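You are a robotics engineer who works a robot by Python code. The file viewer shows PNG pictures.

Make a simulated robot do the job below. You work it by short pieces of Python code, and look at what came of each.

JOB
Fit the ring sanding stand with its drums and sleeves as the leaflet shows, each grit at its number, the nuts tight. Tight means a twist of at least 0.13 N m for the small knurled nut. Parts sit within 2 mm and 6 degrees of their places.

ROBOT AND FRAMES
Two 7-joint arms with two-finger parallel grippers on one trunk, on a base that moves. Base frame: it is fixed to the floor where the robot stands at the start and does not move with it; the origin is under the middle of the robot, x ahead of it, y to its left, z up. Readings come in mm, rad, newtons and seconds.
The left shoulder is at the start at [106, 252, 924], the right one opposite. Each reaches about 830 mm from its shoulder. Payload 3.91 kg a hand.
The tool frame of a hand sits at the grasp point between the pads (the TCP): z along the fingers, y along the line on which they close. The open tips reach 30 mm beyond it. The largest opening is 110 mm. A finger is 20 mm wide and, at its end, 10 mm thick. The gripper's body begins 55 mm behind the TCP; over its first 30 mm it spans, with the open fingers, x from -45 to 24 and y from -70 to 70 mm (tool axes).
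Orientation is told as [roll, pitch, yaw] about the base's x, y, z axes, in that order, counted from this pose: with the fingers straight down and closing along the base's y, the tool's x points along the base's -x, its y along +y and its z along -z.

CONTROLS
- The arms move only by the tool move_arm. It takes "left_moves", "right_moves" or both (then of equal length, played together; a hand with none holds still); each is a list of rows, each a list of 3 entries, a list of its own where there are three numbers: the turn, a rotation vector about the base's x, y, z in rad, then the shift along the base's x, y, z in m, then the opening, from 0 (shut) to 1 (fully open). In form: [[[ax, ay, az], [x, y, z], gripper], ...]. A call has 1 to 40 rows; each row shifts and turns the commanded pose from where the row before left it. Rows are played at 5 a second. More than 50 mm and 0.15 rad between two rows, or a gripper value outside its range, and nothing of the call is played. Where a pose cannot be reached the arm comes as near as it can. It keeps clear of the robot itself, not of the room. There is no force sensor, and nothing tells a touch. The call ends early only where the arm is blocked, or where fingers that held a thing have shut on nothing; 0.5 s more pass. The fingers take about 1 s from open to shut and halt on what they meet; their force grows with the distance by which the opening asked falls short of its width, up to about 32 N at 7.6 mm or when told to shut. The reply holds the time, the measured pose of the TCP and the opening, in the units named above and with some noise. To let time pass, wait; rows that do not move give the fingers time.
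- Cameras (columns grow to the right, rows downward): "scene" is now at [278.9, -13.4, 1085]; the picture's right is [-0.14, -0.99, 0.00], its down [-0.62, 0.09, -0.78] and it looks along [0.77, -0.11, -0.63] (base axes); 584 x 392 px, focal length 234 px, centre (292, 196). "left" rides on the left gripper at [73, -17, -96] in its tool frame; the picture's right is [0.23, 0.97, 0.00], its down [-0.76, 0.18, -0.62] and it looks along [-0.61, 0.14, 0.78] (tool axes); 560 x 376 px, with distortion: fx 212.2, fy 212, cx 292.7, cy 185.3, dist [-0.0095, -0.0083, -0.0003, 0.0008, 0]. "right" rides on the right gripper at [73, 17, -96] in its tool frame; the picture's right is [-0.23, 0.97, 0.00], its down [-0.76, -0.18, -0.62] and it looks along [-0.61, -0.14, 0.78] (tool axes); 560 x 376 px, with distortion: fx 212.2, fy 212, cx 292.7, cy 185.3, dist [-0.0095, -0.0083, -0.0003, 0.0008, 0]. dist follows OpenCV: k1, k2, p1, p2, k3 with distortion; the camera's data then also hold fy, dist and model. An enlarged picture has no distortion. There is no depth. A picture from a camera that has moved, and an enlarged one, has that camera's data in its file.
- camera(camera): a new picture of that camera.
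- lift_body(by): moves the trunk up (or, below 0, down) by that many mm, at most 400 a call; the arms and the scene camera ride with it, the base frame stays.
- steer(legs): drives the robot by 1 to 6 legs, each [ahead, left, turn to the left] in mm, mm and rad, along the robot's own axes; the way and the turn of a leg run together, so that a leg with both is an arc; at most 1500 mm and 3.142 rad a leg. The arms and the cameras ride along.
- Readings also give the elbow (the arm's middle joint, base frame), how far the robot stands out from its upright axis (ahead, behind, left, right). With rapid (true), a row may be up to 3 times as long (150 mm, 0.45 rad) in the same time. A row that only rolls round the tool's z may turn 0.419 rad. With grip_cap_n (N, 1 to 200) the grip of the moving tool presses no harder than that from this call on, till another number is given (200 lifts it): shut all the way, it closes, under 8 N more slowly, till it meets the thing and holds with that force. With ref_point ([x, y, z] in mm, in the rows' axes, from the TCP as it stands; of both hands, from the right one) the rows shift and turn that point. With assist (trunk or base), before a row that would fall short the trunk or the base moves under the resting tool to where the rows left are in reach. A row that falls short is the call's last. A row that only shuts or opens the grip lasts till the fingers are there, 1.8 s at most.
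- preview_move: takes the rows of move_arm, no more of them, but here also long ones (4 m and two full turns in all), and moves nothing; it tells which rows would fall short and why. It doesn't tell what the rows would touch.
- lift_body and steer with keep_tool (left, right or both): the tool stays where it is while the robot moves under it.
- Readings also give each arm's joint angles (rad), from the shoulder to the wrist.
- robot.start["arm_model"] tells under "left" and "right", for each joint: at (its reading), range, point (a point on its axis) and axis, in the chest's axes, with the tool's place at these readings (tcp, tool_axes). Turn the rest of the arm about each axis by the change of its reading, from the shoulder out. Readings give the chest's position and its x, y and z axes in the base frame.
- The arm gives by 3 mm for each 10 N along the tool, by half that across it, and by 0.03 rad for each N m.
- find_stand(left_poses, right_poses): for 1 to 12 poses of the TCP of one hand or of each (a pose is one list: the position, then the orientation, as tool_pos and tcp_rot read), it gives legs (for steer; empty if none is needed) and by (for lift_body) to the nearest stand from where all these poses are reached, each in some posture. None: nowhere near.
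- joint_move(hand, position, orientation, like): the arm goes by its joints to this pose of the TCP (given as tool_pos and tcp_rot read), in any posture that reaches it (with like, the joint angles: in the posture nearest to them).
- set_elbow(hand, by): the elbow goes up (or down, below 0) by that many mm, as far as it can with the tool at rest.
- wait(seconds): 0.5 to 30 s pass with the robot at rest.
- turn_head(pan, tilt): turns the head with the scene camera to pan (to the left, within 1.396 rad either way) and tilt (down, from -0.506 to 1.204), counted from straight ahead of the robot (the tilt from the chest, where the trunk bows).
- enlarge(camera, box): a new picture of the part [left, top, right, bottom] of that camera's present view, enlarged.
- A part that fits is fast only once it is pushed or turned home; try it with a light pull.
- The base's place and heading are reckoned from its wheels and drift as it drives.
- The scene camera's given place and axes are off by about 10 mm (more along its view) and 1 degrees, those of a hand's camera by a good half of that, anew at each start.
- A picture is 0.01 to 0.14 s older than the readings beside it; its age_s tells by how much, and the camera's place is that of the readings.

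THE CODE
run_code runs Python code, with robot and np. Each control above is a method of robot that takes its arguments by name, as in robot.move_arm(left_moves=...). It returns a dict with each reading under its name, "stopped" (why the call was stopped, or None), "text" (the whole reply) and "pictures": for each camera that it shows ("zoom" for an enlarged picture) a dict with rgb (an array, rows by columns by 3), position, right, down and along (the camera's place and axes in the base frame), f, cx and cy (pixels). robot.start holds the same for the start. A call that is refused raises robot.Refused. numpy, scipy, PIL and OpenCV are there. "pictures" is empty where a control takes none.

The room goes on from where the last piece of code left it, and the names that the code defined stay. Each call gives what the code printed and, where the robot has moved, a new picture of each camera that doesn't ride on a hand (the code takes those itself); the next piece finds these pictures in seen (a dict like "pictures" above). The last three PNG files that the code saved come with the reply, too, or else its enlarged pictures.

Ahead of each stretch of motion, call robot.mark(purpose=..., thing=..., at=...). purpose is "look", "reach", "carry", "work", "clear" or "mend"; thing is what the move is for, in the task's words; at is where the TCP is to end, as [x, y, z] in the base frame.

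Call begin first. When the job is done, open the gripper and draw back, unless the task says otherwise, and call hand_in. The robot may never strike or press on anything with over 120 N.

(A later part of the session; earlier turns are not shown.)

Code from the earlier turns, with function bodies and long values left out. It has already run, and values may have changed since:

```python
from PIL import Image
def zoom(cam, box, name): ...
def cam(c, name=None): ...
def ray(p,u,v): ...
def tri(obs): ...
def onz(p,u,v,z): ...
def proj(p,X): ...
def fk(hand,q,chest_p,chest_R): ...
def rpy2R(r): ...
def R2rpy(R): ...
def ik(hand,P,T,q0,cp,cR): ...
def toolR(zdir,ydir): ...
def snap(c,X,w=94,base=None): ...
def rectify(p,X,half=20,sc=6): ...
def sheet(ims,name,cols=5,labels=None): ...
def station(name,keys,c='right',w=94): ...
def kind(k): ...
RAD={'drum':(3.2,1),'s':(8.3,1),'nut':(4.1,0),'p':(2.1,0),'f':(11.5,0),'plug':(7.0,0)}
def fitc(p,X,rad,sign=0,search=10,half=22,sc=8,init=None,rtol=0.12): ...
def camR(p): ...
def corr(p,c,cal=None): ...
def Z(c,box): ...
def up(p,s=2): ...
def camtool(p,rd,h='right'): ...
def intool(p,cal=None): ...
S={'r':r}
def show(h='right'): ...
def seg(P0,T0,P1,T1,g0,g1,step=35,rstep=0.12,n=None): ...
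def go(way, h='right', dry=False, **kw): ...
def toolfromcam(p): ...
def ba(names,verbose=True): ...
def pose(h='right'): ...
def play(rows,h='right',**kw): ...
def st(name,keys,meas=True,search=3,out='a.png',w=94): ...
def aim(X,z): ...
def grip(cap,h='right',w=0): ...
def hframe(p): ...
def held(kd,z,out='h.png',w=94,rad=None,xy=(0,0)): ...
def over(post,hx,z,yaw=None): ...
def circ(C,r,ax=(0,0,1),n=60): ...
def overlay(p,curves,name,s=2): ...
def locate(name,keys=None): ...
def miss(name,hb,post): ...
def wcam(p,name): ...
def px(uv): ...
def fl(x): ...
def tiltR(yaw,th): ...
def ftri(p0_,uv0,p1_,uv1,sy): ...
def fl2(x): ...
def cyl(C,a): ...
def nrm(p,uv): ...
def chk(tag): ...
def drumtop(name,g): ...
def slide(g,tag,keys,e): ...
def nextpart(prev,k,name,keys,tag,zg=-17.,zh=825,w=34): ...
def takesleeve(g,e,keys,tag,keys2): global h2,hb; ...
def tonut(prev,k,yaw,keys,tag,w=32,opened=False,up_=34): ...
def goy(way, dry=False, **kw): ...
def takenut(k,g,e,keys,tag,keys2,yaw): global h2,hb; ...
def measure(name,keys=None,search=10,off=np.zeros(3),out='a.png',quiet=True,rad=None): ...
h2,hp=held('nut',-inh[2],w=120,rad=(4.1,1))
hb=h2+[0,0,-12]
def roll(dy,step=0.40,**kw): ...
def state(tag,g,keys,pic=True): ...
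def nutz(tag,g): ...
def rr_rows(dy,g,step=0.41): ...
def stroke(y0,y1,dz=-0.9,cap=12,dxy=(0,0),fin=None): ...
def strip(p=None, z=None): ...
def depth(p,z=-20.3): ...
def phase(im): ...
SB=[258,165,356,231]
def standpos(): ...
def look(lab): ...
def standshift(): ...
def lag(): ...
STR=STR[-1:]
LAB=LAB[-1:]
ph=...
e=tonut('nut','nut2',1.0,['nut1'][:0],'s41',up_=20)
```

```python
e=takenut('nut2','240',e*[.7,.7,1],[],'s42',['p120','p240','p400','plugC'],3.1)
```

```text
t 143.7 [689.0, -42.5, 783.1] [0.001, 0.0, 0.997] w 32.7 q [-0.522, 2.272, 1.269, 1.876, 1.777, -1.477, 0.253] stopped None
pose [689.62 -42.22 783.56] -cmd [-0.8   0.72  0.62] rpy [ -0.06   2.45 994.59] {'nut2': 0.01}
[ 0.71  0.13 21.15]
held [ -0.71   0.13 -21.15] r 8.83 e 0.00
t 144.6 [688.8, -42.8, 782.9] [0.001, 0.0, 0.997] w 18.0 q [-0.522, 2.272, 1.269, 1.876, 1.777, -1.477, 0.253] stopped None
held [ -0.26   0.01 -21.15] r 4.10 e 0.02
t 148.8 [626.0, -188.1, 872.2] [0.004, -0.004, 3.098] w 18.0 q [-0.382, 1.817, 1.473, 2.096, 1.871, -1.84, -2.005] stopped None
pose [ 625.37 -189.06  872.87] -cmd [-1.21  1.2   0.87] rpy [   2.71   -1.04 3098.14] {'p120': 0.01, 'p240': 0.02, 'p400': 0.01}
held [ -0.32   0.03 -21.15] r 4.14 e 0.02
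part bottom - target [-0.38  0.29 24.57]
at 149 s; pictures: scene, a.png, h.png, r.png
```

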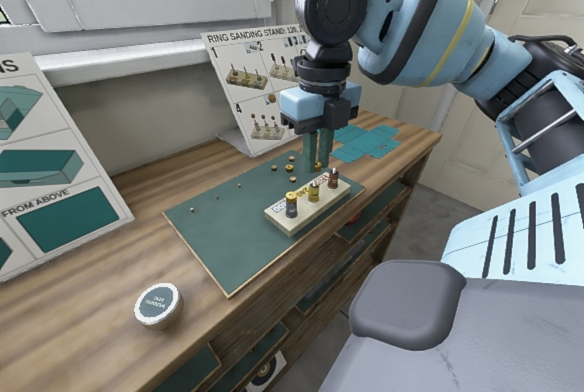

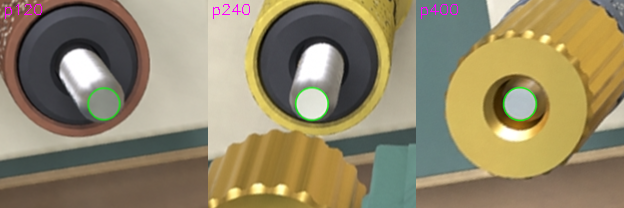

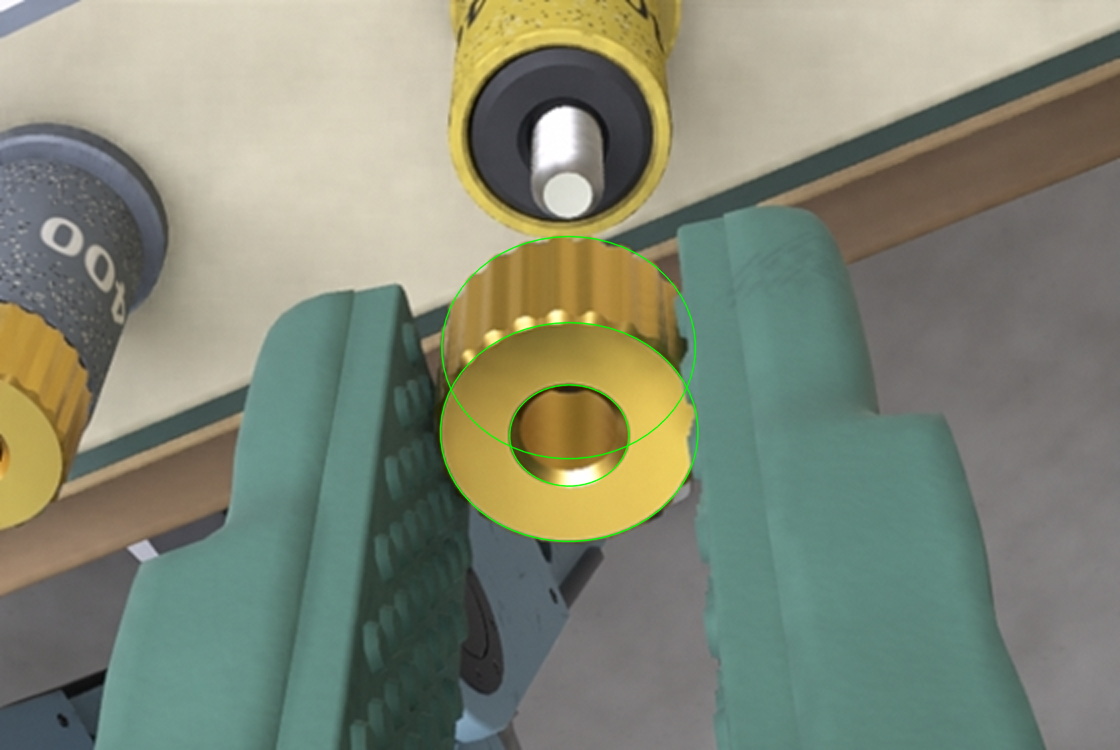

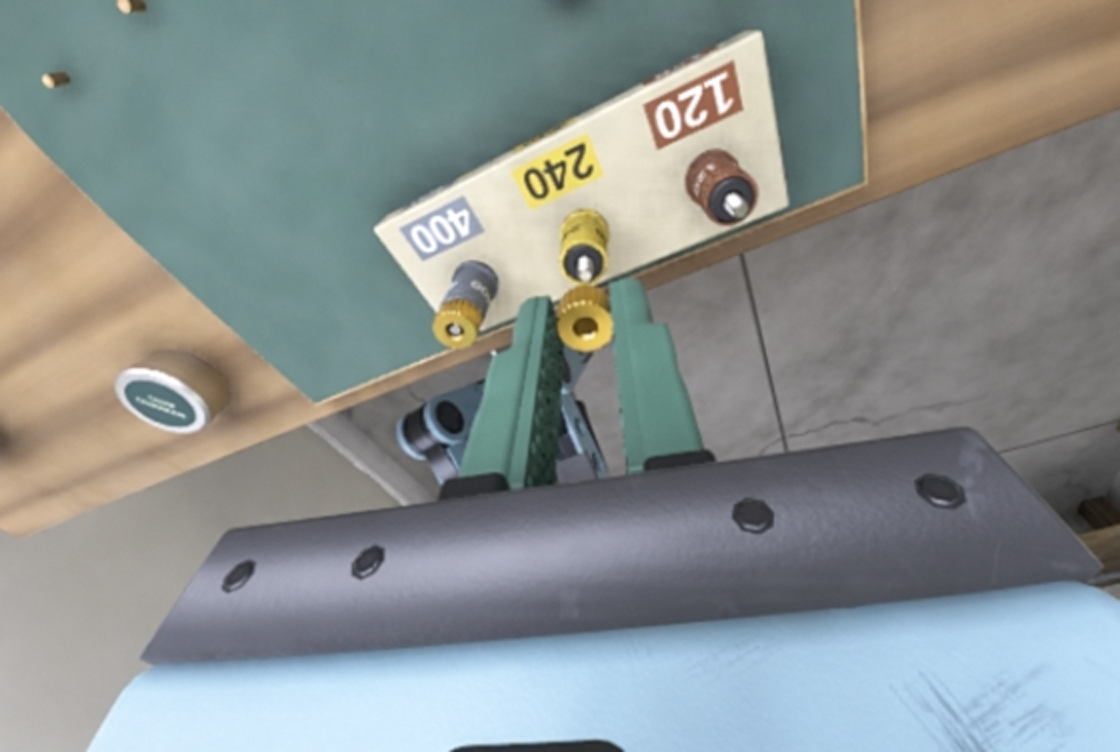

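```python
def seat(g,e,keys,tag):
    goy([(pose()[0]-e*[.8,.8,1]+[0,0,2],None,None,8)])
    d=st(tag,keys);locate(tag);e=miss(tag,hb,'p'+g)
    p0=pose()[0]-e*[.8,.8,1]
    goy([(p0,None,None,4),(p0+[0,0,-4],None,None,2)])
    d=st(tag,keys);P,T=locate(tag);e=miss(tag,hb,'p'+g)
    if e[2]<-2.7:
        goy([(pose()[0]-e*[.5,.5,1]+[0,0,-8.8],None,None,2)])
        d=st(tag,keys);P,T=locate(tag);e=miss(tag,hb,'p'+g)
    h3,hp=held('nut',h2[2],w=120,rad=(4.1,1));return e
e=seat('240',e,['p120','p400'],'s43')
```

```text
t 149.7 [626.7, -190.6, 849.0] [0.004, -0.004, 3.097] w 18.0 q [-0.412, 1.796, 1.436, 2.126, 1.829, -1.789, -2.009] stopped None
p120 REJECT d [ 1.02 -2.38] r 1.91 e 0.15
pose [ 625.11 -189.66  848.93] -cmd [-1.78  0.83 -0.5 ] rpy [   1.83   -0.64 3094.47] {'p400': 0.0}
part bottom - target [-0.63 -0.28  0.63]
t 150.5 [626.6, -189.4, 845.2] [0.004, -0.004, 3.097] w 18.0 q [-0.417, 1.794, 1.429, 2.129, 1.82, -1.778, -2.009] stopped None
p120 REJECT d [1.42 0.47] r 2.43 e 0.09
pose [ 625.43 -189.22  844.63] -cmd [-1.96  1.05 -0.17] rpy [   3.05   -1.97 3094.93] {'p400': 0.0}
part bottom - target [-0.36  0.12 -3.67]
t 151.3 [626.1, -189.5, 842.8] [0.002, -0.004, 3.097] w 18.0 q [-0.422, 1.791, 1.422, 2.133, 1.815, -1.77, -2.011] stopped None
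p120 REJECT d [2.3  0.36] r 2.10 e 0.11
pose [ 625.73 -189.4   841.52] -cmd [-1.83  0.93  1.85] rpy [   0.36   -1.37 3095.54] {'p400': 0.0}
part bottom - target [-0.03  0.03 -6.78]
held [ -0.56   0.07 -21.15] r 4.13 e 0.04
at 151 s; pictures: scene, a.png, h.png
```

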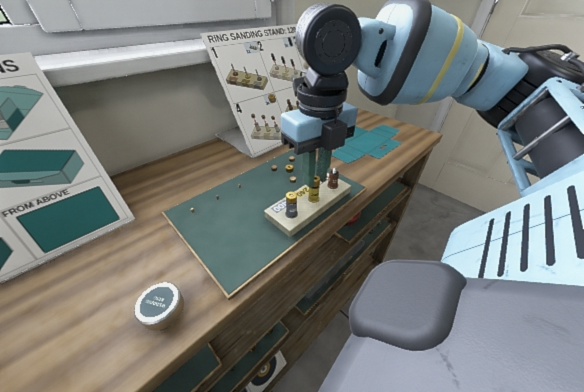

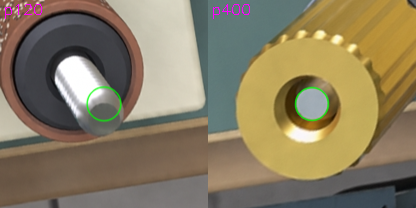

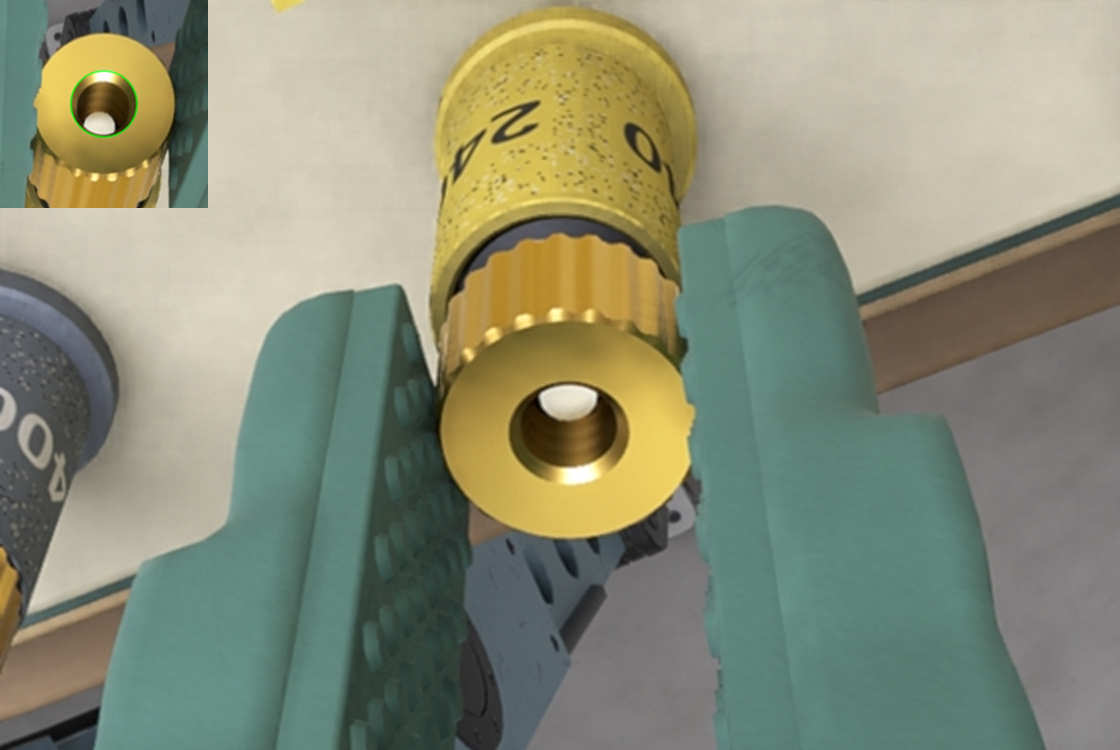

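```python
def dep():
    p=hframe(Z('right',[246,128,340,191]));dp,im=depth(p,-20.5);IM.append(im);return dp
IM=[]
robot.mark(purpose='work',thing='nut',at=[626,-189,836.5])
d0=dep()
roll(-1.72-S['yaw'],0.38);d1=dep()
if d1<4.5:
    for dz in (-1.0,-1.0,-0.8):
        stroke(3.92,-1.72,dz=dz,cap=12);d2=dep()
        if d1-d2<0.6: break
        d1=d2
sheet(IM,'b.png',2)
Image.fromarray(up(Z('scene',SB))).save('z1.png');print(pose()[0])
```

```text
nut [ -0.91   0.15 -20.5 ] post [-1.77  0.49  0.  ] depth 2.90 q 0.02 0.15
t 154.4 [627.0, -188.5, 840.2] [-0.001, 0.005, -1.726] w 18.0 q [-0.363, 1.789, 1.356, 2.133, 1.82, -1.751, 2.805] stopped None
nut [ -0.89   0.1  -20.5 ] post [-2.5   0.55  0.  ] depth 4.05 q 0.03 0.08
t 162.4 [626.7, -190.0, 838.9] [0.0, -0.002, -1.723] w 18.0 q [-0.347, 1.791, 1.335, 2.138, 1.817, -1.747, 2.805] stopped None
nut [ -1.05  -0.01 -20.5 ] post [-1.98  0.43  0.  ] depth 3.21 q 0.04 0.07
t 170.5 [626.6, -189.0, 836.8] [0.002, 0.0, -1.723] w 18.0 q [-0.307, 1.791, 1.286, 2.14, 1.817, -1.731, 2.803] stopped None
nut [ -0.5   -0.04 -20.5 ] post [-1.46  0.34  0.  ] depth 2.36 q 0.07 0.02
t 178.6 [626.6, -189.7, 837.7] [0.003, -0.002, -1.727] w 18.1 q [-0.353, 1.791, 1.333, 2.142, 1.81, -1.74, 2.81] stopped None
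nut [ -0.03  -0.   -20.5 ] post [-0.92  0.2   0.  ] depth 1.47 q 0.07 0.01
[ 627.57 -190.33  836.86]
at 179 s; pictures: scene, b.png, z1.png
```

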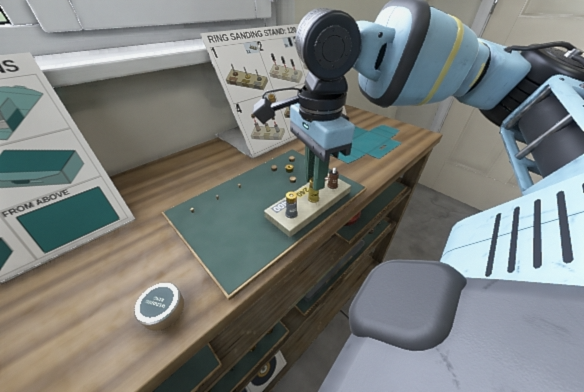

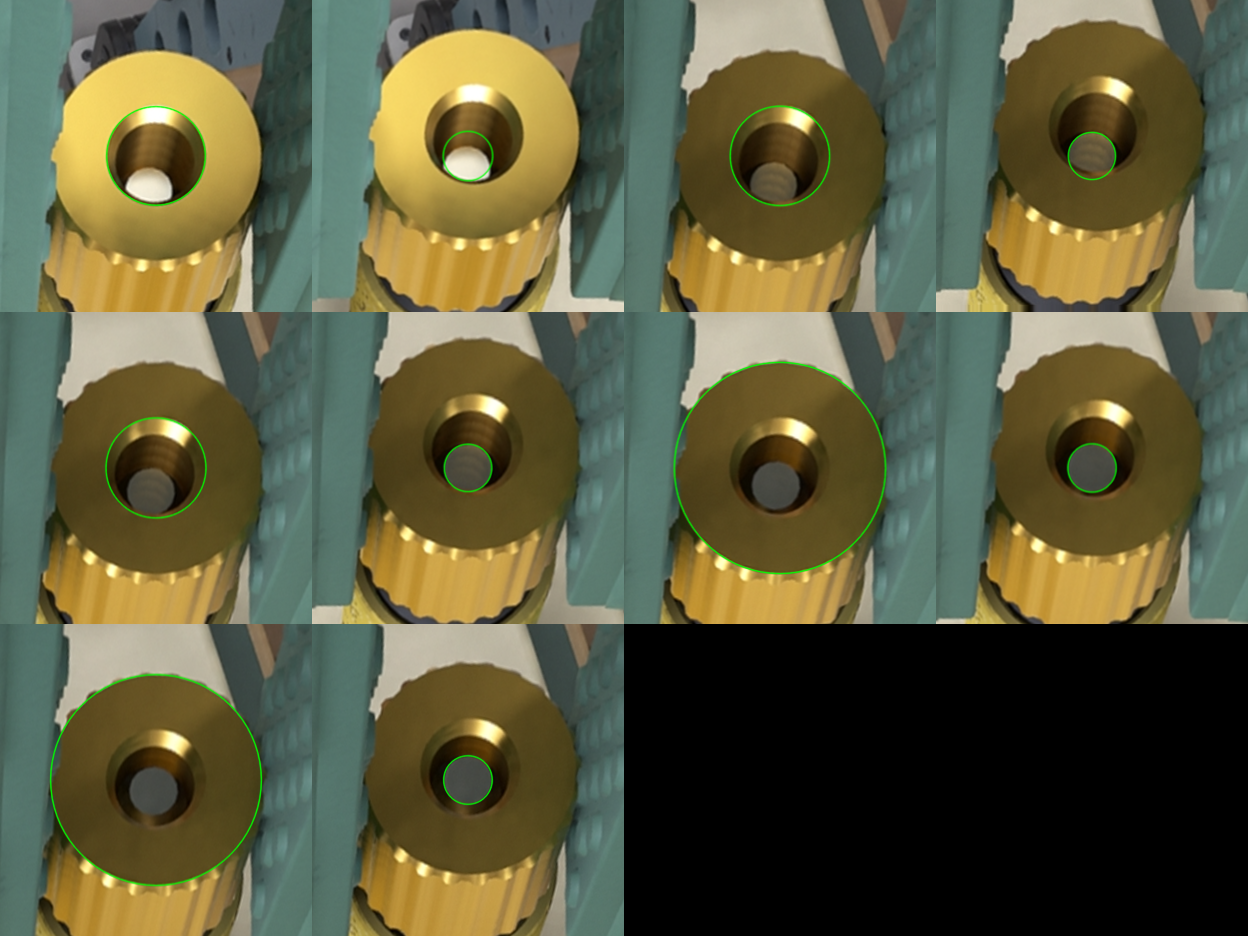

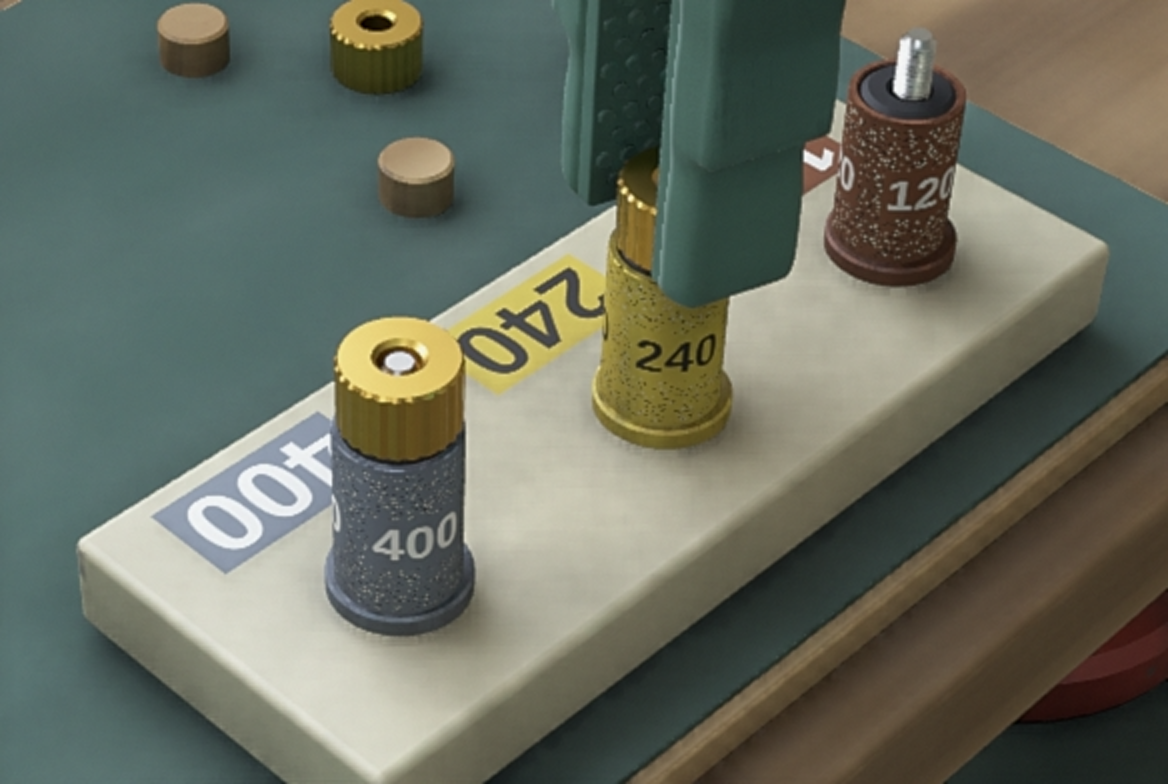

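```python
def tighten(y0,y1,n=8):
    global STR,LAB
    STR=[];LAB=[]
    stroke(y0,y1,dz=-.6,cap=27);ph=look('%.2f'%S['yaw']);lag();tot=0
    for i in range(n):
        roll(-.2,.07);p2=look('%.2f'%S['yaw']);dp=(p2-ph+1.8)%15-1.8;ph=p2;tot+=dp;print('   slip %.1f of 11.5, in all %.1f'%(dp,tot));lag()
        if standshift()>3 or (dp>7 and tot>10): break
    sheet(STR,'b.png',1,LAB)
    Image.fromarray(up(Z('scene',SB))).save('z1.png')
tighten(3.92,0.55)
```

```text
t 185.2 [626.9, -189.9, 837.3] [0.0, -0.005, 0.541] w 17.9 q [-0.38, 1.785, 1.368, 2.143, 1.808, -1.745, 0.541] stopped None
   phase 3.6 (0.0)  nut [ -0.86   0.04 -20.3 ] post [-0.57  0.13  0.  ] depth 0.92 q 0.00 0.02
   lag mrad -9.7 -9.0
t 186.1 [626.6, -190.1, 837.3] [0.002, -0.008, 0.349] w 17.9 q [-0.365, 1.784, 1.351, 2.145, 1.808, -1.742, 0.735] stopped None
   phase 3.6 (0.0)  nut [ -0.66   0.06 -20.3 ] post [-0.57  0.13  0.  ] depth 0.91 q 0.00 0.03
   slip 0.0 of 11.5, in all 0.0
   lag mrad -3.3 -1.0
   stand px [(1, -2, 1.0), (1, -2, 1.0)]
t 187.0 [627.0, -190.1, 837.2] [0.002, 0.002, 0.153] w 17.6 q [-0.349, 1.789, 1.332, 2.138, 1.815, -1.742, 0.93] stopped None
   phase 3.6 (0.0)  nut [ -0.82   0.02 -20.3 ] post [-0.56  0.14  0.  ] depth 0.91 q 0.01 0.04
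   slip 0.0 of 11.5, in all 0.0
   lag mrad -1.0 3.0
   stand px [(0, -2, 1.0), (0, -2, 1.0)]
t 187.8 [627.0, -190.1, 837.2] [-0.001, 0.001, -0.045] w 17.6 q [-0.391, 1.787, 1.375, 2.138, 1.81, -1.749, 1.126] stopped None
   phase 2.0 (0.0)  nut [ -0.84   0.04 -20.3 ] post [-0.54  0.13  0.  ] depth 0.88 q 0.01 0.04
   slip -1.6 of 11.5, in all -1.6
   lag mrad 4.3 5.0
   stand px [(1, -1, 1.0), (1, -2, 0.99)]
t 188.8 [626.7, -190.1, 837.2] [0.0, -0.001, -0.25] w 17.5 q [-0.374, 1.787, 1.356, 2.14, 1.81, -1.745, 1.332] stopped None
   phase 7.6 (0.1)  nut [ -0.57   0.03 -20.3 ] post [-0.55  0.14  0.  ] depth 0.88 q 0.01 0.04
   slip 5.6 of 11.5, in all 4.1
   lag mrad 1.1 0.0
   stand px [(1, -1, 1.0), (1, -2, 0.99)]
t 189.7 [626.7, -190.1, 837.2] [0.002, -0.001, -0.452] w 17.5 q [-0.358, 1.789, 1.339, 2.14, 1.812, -1.742, 1.532] stopped None
   phase 3.6 (0.0)  nut [ -0.5    0.02 -20.3 ] post [-0.54  0.14  0.  ] depth 0.88 q 0.01 0.04
   slip 10.9 of 11.5, in all 15.0
   lag mrad -2.2 -2.0
   stand px [(1, -1, 1.0), (1, -2, 0.99)]
at 190 s; pictures: scene, b.png, z1.png
```

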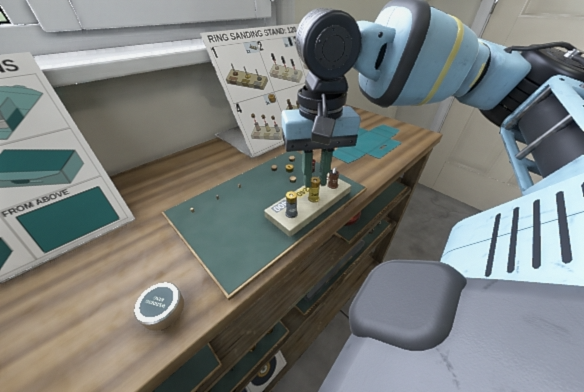

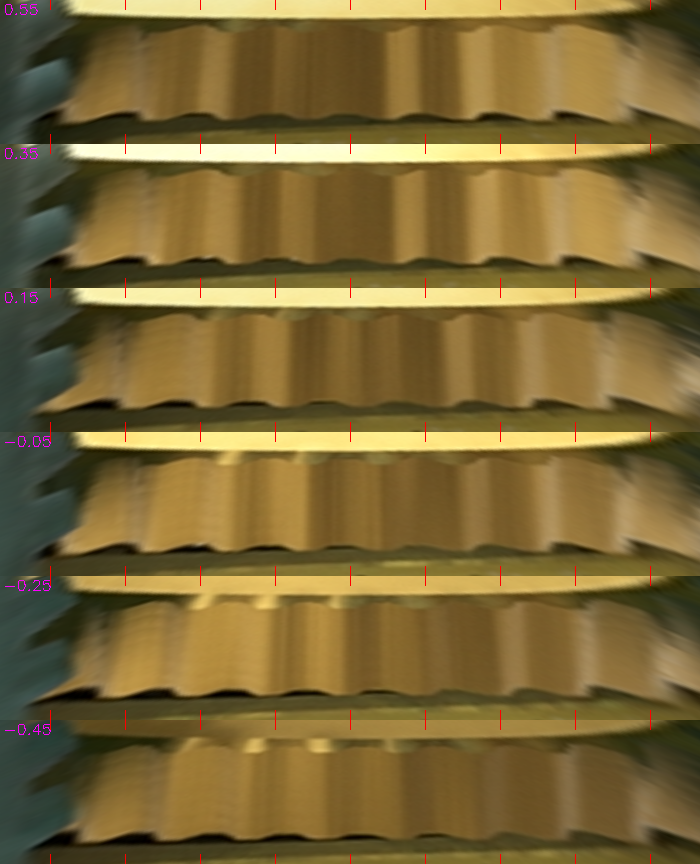

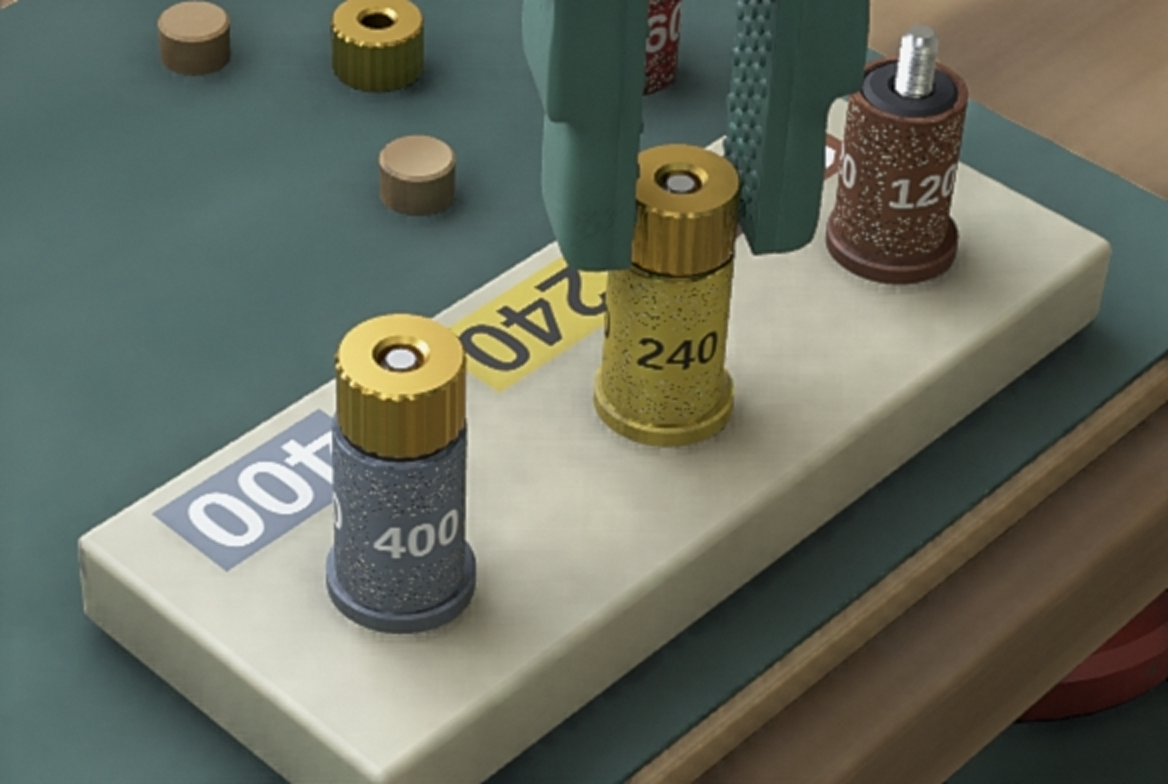

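```python
e=tonut('nut','nut3',0.9,['plugA','plugB','plugC','s60'],'s44',up_=20)
```

```text
t 193.3 [756.3, -222.2, 806.6] [-0.001, 0.0, 0.899] w 32.7 q [-0.548, 1.967, 1.356, 1.628, 1.698, -1.653, -0.166] stopped None
pose [ 755.68 -221.46  807.57] -cmd [-1.46  1.68 -0.43] rpy [ -2.71   4.38 897.82] {'nut3': 0.01, 'plugA': 0.02, 'plugB': 0.06, 'plugC': 0.07, 's60': 0.01}
part bottom - target [-0.88  0.88 24.71]
at 193 s; pictures: scene, a.png, r.png
```

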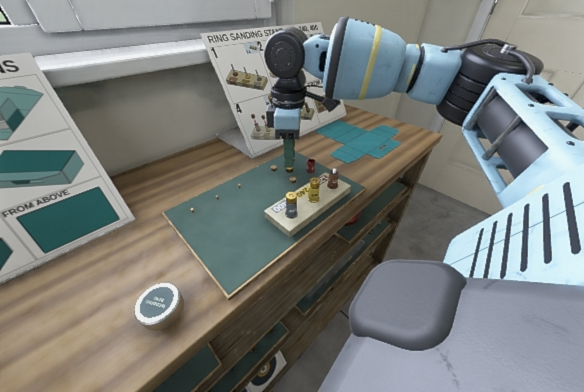

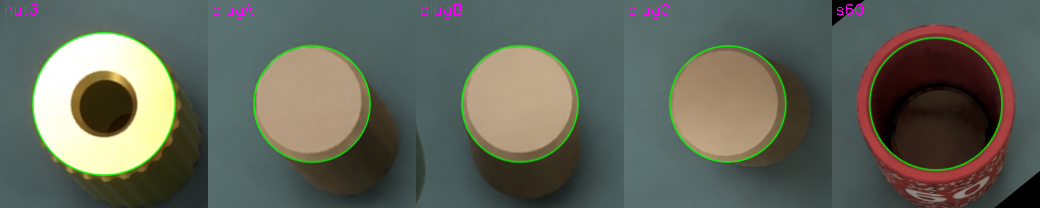

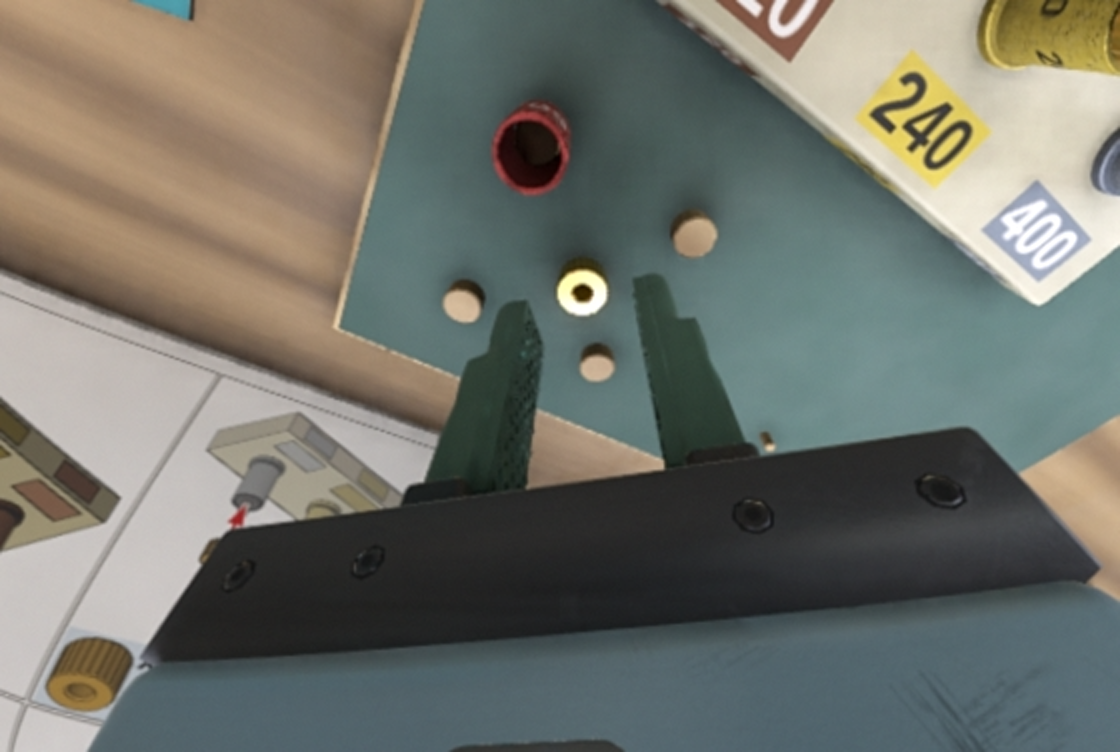

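```python
e=takenut('nut3','120',e*[.7,.7,1],['plugA','plugB','plugC','s60'],'s45',['p120','p240','p400'],2.9)
```

```text
t 194.3 [758.2, -221.2, 782.7] [-0.001, 0.002, 0.895] w 32.7 q [-0.581, 1.96, 1.325, 1.637, 1.681, -1.593, -0.166] stopped None
pose [ 756.96 -222.29  782.29] -cmd [-0.8   1.47 -1.  ] rpy [ -0.08   2.74 895.17] {'nut3': 0.03, 'plugA': 0.04, 'plugB': 0.11, 'plugC': 0.03, 's60': 0.04}
[ 0.33  0.23 19.94]
held [ -0.33   0.21 -19.94] r 8.86 e 0.02
t 195.5 [757.1, -222.1, 782.6] [-0.001, 0.002, 0.895] w 17.7 q [-0.579, 1.96, 1.325, 1.637, 1.682, -1.595, -0.166] stopped None
held [ -0.6    0.08 -19.94] r 4.08 e 0.02
t 199.7 [634.9, -249.5, 872.0] [-0.001, 0.003, 2.896] w 17.6 q [-0.394, 1.688, 1.494, 2.037, 1.808, -1.899, -1.99] stopped None
p400 REJECT d [0.5  0.92] r 2.11 e 0.02
pose [ 633.88 -248.5   871.43] -cmd [-1.83  0.8  -0.57] rpy [  -3.08    3.57 2896.58] {'p120': 0.02, 'p240': 0.02}
held [ -0.68   0.1  -19.94] r 4.12 e 0.02
part bottom - target [-0.83  0.02 24.4 ]
at 200 s; pictures: scene, a.png, h.png, r.png
```

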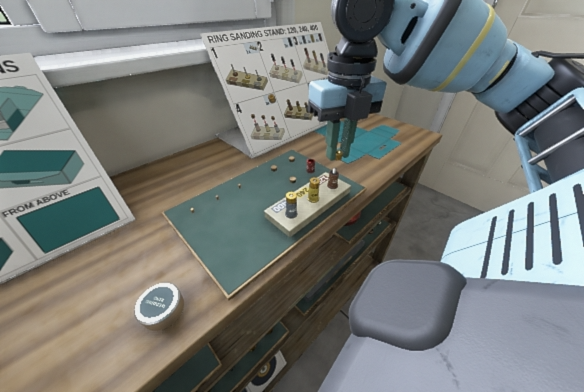

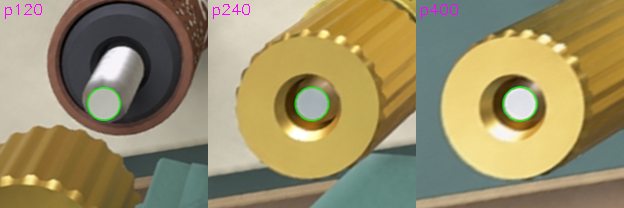

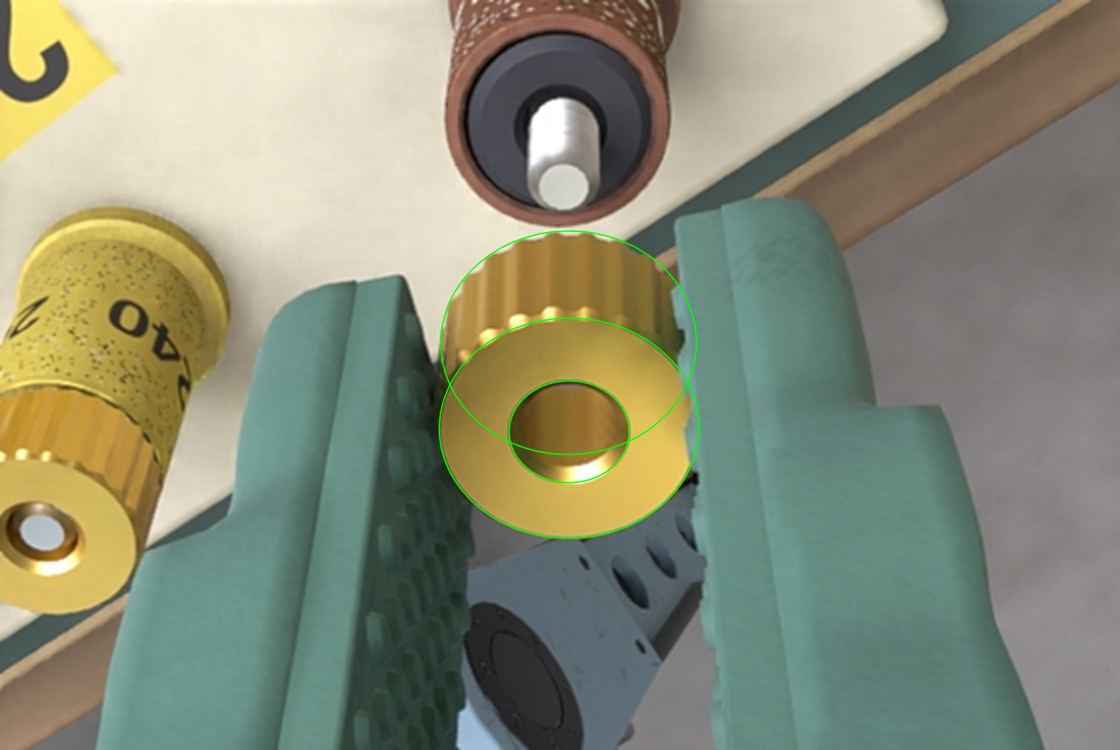

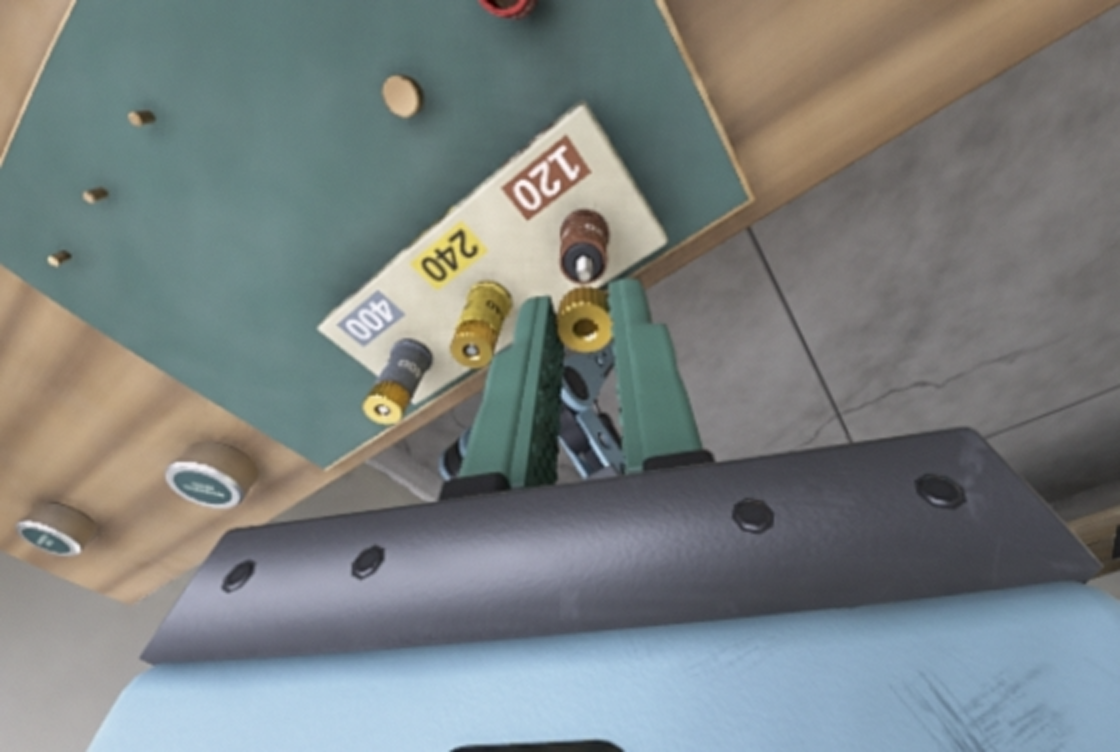

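```python
RAD['p']=(2.04,-1)
e=seat('120',e,['p240','p400','plugC'],'s46');print(pose()[0])
```

```text
t 200.6 [634.8, -248.9, 847.5] [-0.001, 0.003, 2.895] w 17.6 q [-0.421, 1.665, 1.456, 2.063, 1.772, -1.843, -1.997] stopped None
pose [ 634.63 -248.82  847.96] -cmd [-1.74  0.5  -1.64] rpy [  -3.75    4.52 2894.54] {'p240': 0.02, 'p400': 0.02, 'plugC': 0.09}
part bottom - target [-0.04 -0.28  0.93]
t 201.7 [635.4, -249.1, 843.8] [-0.003, 0.002, 2.895] w 17.6 q [-0.426, 1.663, 1.447, 2.066, 1.763, -1.831, -1.997] stopped None
pose [ 635.34 -248.61  843.77] -cmd [-1.07  0.49 -0.9 ] rpy [  -0.86    4.16 2894.74] {'p240': 0.02, 'p400': 0.02, 'plugC': 0.11}
part bottom - target [ 0.63 -0.16 -3.26]
t 202.4 [635.5, -248.8, 840.8] [-0.002, 0.008, 2.893] w 17.7 q [-0.429, 1.66, 1.442, 2.072, 1.756, -1.824, -1.997] stopped None
pose [ 635.07 -248.74  841.18] -cmd [-1.03  0.27  2.05] rpy [  -1.64    8.42 2892.93] {'p240': 0.06, 'p400': 0.05, 'plugC': 0.12}
part bottom - target [ 0.49 -0.3  -5.85]
held [ -0.8    0.13 -19.94] r 4.12 e 0.04
[ 636.1  -249.01  839.13]
at 202 s; pictures: scene, a.png, h.png
```

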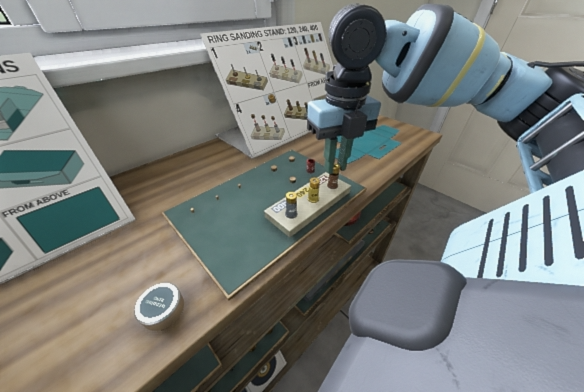

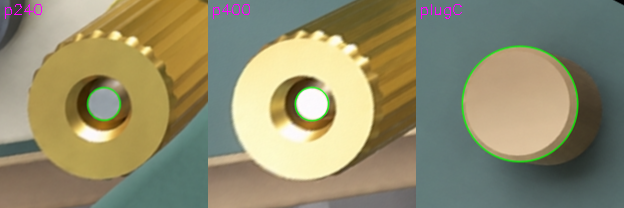

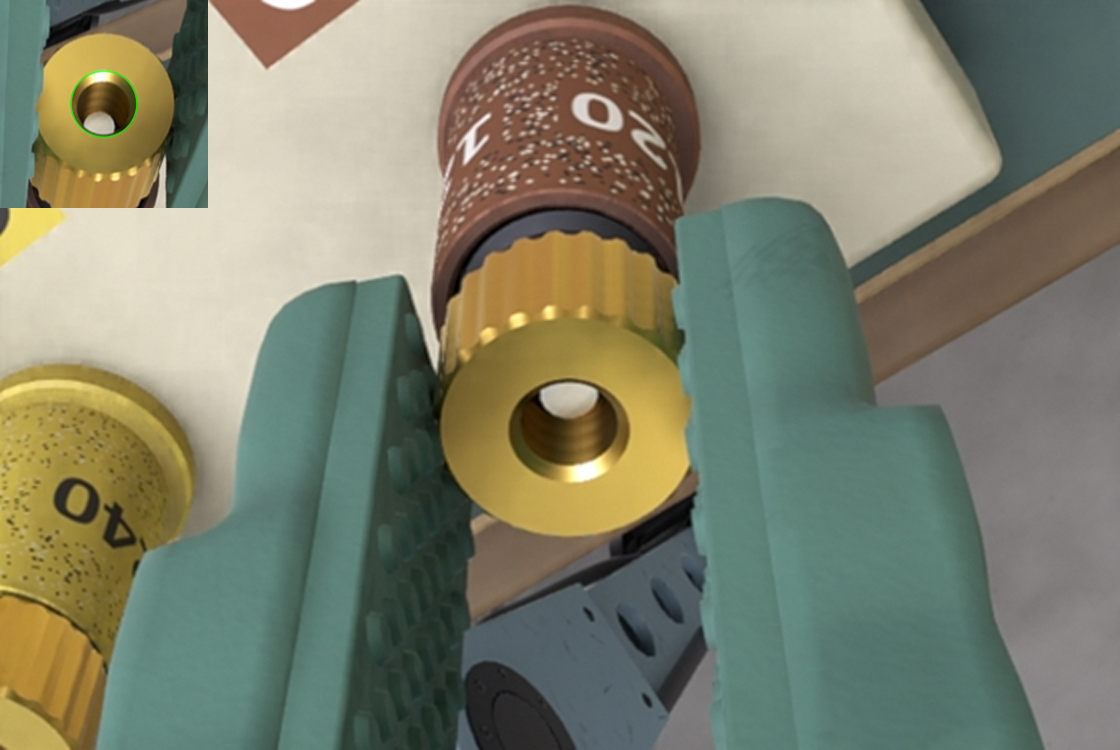

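```python
IM=[]
robot.mark(purpose='work',thing='nut',at=[635.5,-248.7,836.5])
roll(-1.92-S['yaw'],0.38);d1=dep()
if 3.5<d1<4.5:
    for dz in (-.8,-.8,-.5):
        stroke(3.72,-1.92,dz=dz,cap=12);d2=dep()
        if d1-d2<0.6: break
        d1=d2
sheet(IM,'b.png',2)
Image.fromarray(up(Z('scene',SB))).save('z1.png');print(pose()[0])
```

```text
t 205.4 [636.8, -248.0, 839.7] [0.003, 0.001, -1.923] w 17.6 q [-0.333, 1.662, 1.344, 2.07, 1.765, -1.819, 2.819] stopped None
nut [ -0.25   0.02 -20.5 ] post [-1.9   0.37  0.  ] depth 3.02 q 0.07 0.14
[ 636.1  -249.01  839.13]
at 205 s; pictures: scene, b.png, z1.png
```

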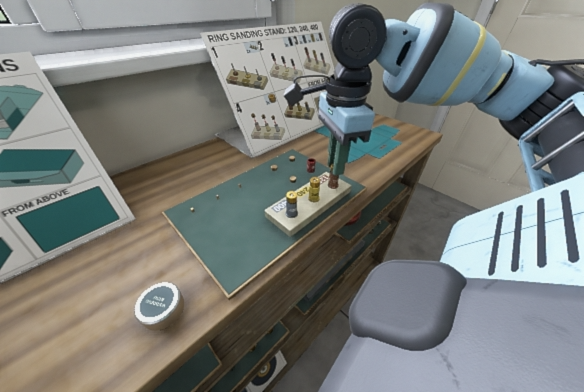

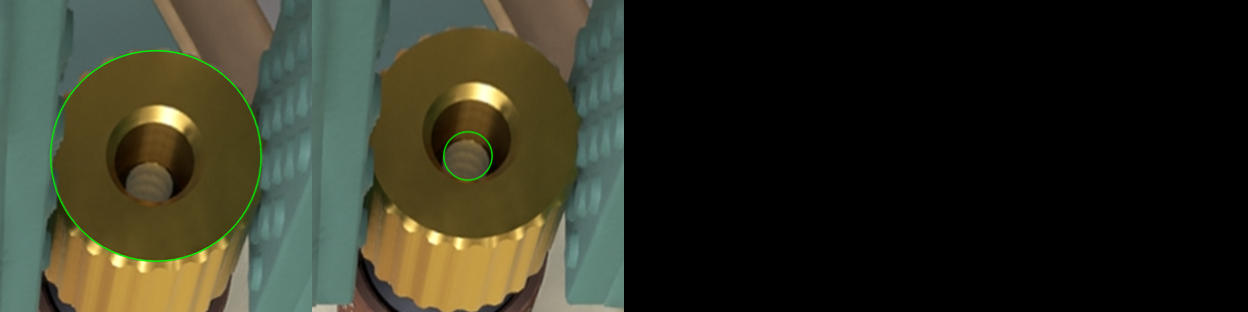

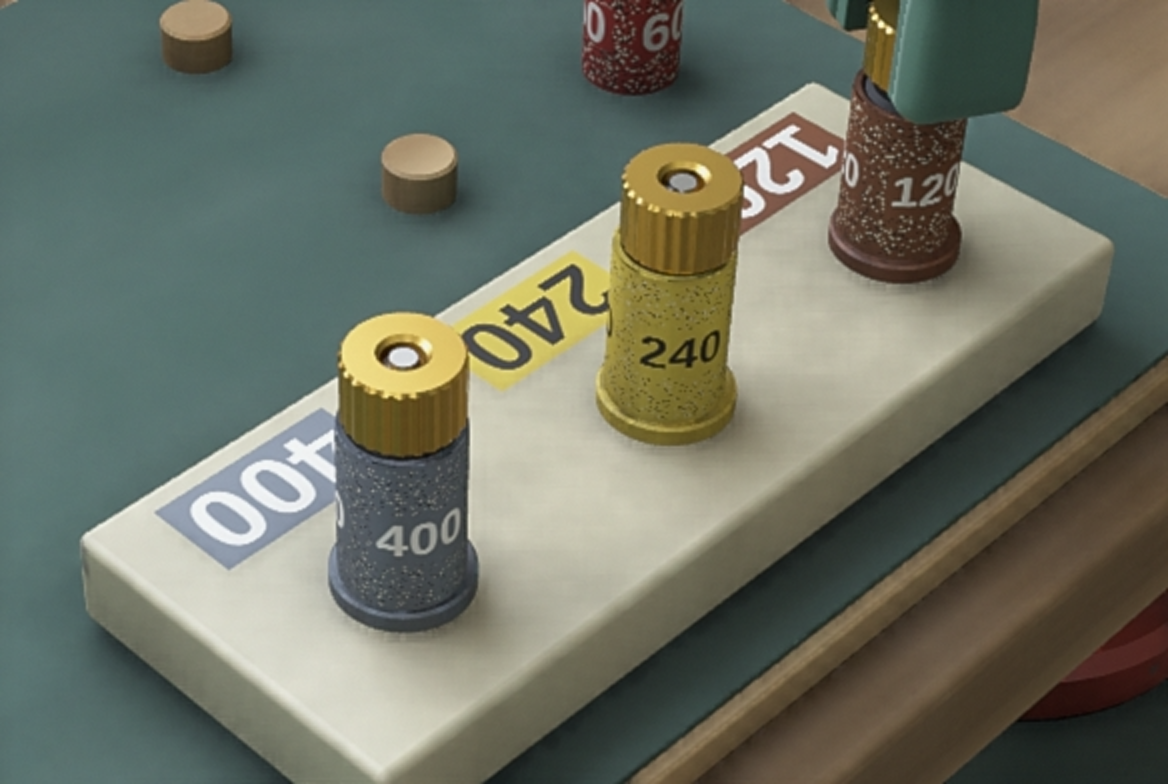

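```python
d1=4.1;IM=[]
for dz in (-.8,-.8,-.5):
    stroke(3.72,-1.92,dz=dz,cap=12);d2=dep()
    if d1-d2<0.5: break
    d1=d2
sheet(IM,'b.png',2)
Image.fromarray(up(Z('scene',SB))).save('z1.png');print(pose()[0])
```

```text
t 213.9 [636.4, -248.4, 838.6] [0.001, -0.006, -1.928] w 18.0 q [-0.41, 1.662, 1.421, 2.073, 1.758, -1.826, 2.829] stopped None
nut [  0.07  -0.08 -20.5 ] post [-2.05  0.47  0.  ] depth 3.28 q 0.05 0.05
t 222.5 [635.4, -247.6, 837.3] [0.001, -0.002, -1.93] w 18.0 q [-0.276, 1.663, 1.286, 2.072, 1.77, -1.817, 2.826] stopped None
nut [  0.03  -0.11 -20.5 ] post [-1.48  0.33  0.  ] depth 2.37 q 0.05 0.03
t 230.6 [634.8, -249.1, 836.1] [0.0, -0.004, -1.933] w 17.6 q [-0.152, 1.667, 1.161, 2.073, 1.775, -1.81, 2.831] stopped None
nut [ -0.36  -0.11 -20.5 ] post [-0.94  0.22  0.  ] depth 1.51 q 0.04 0.00
[ 636.1  -249.01  837.03]
at 231 s; pictures: scene, b.png, z1.png
```

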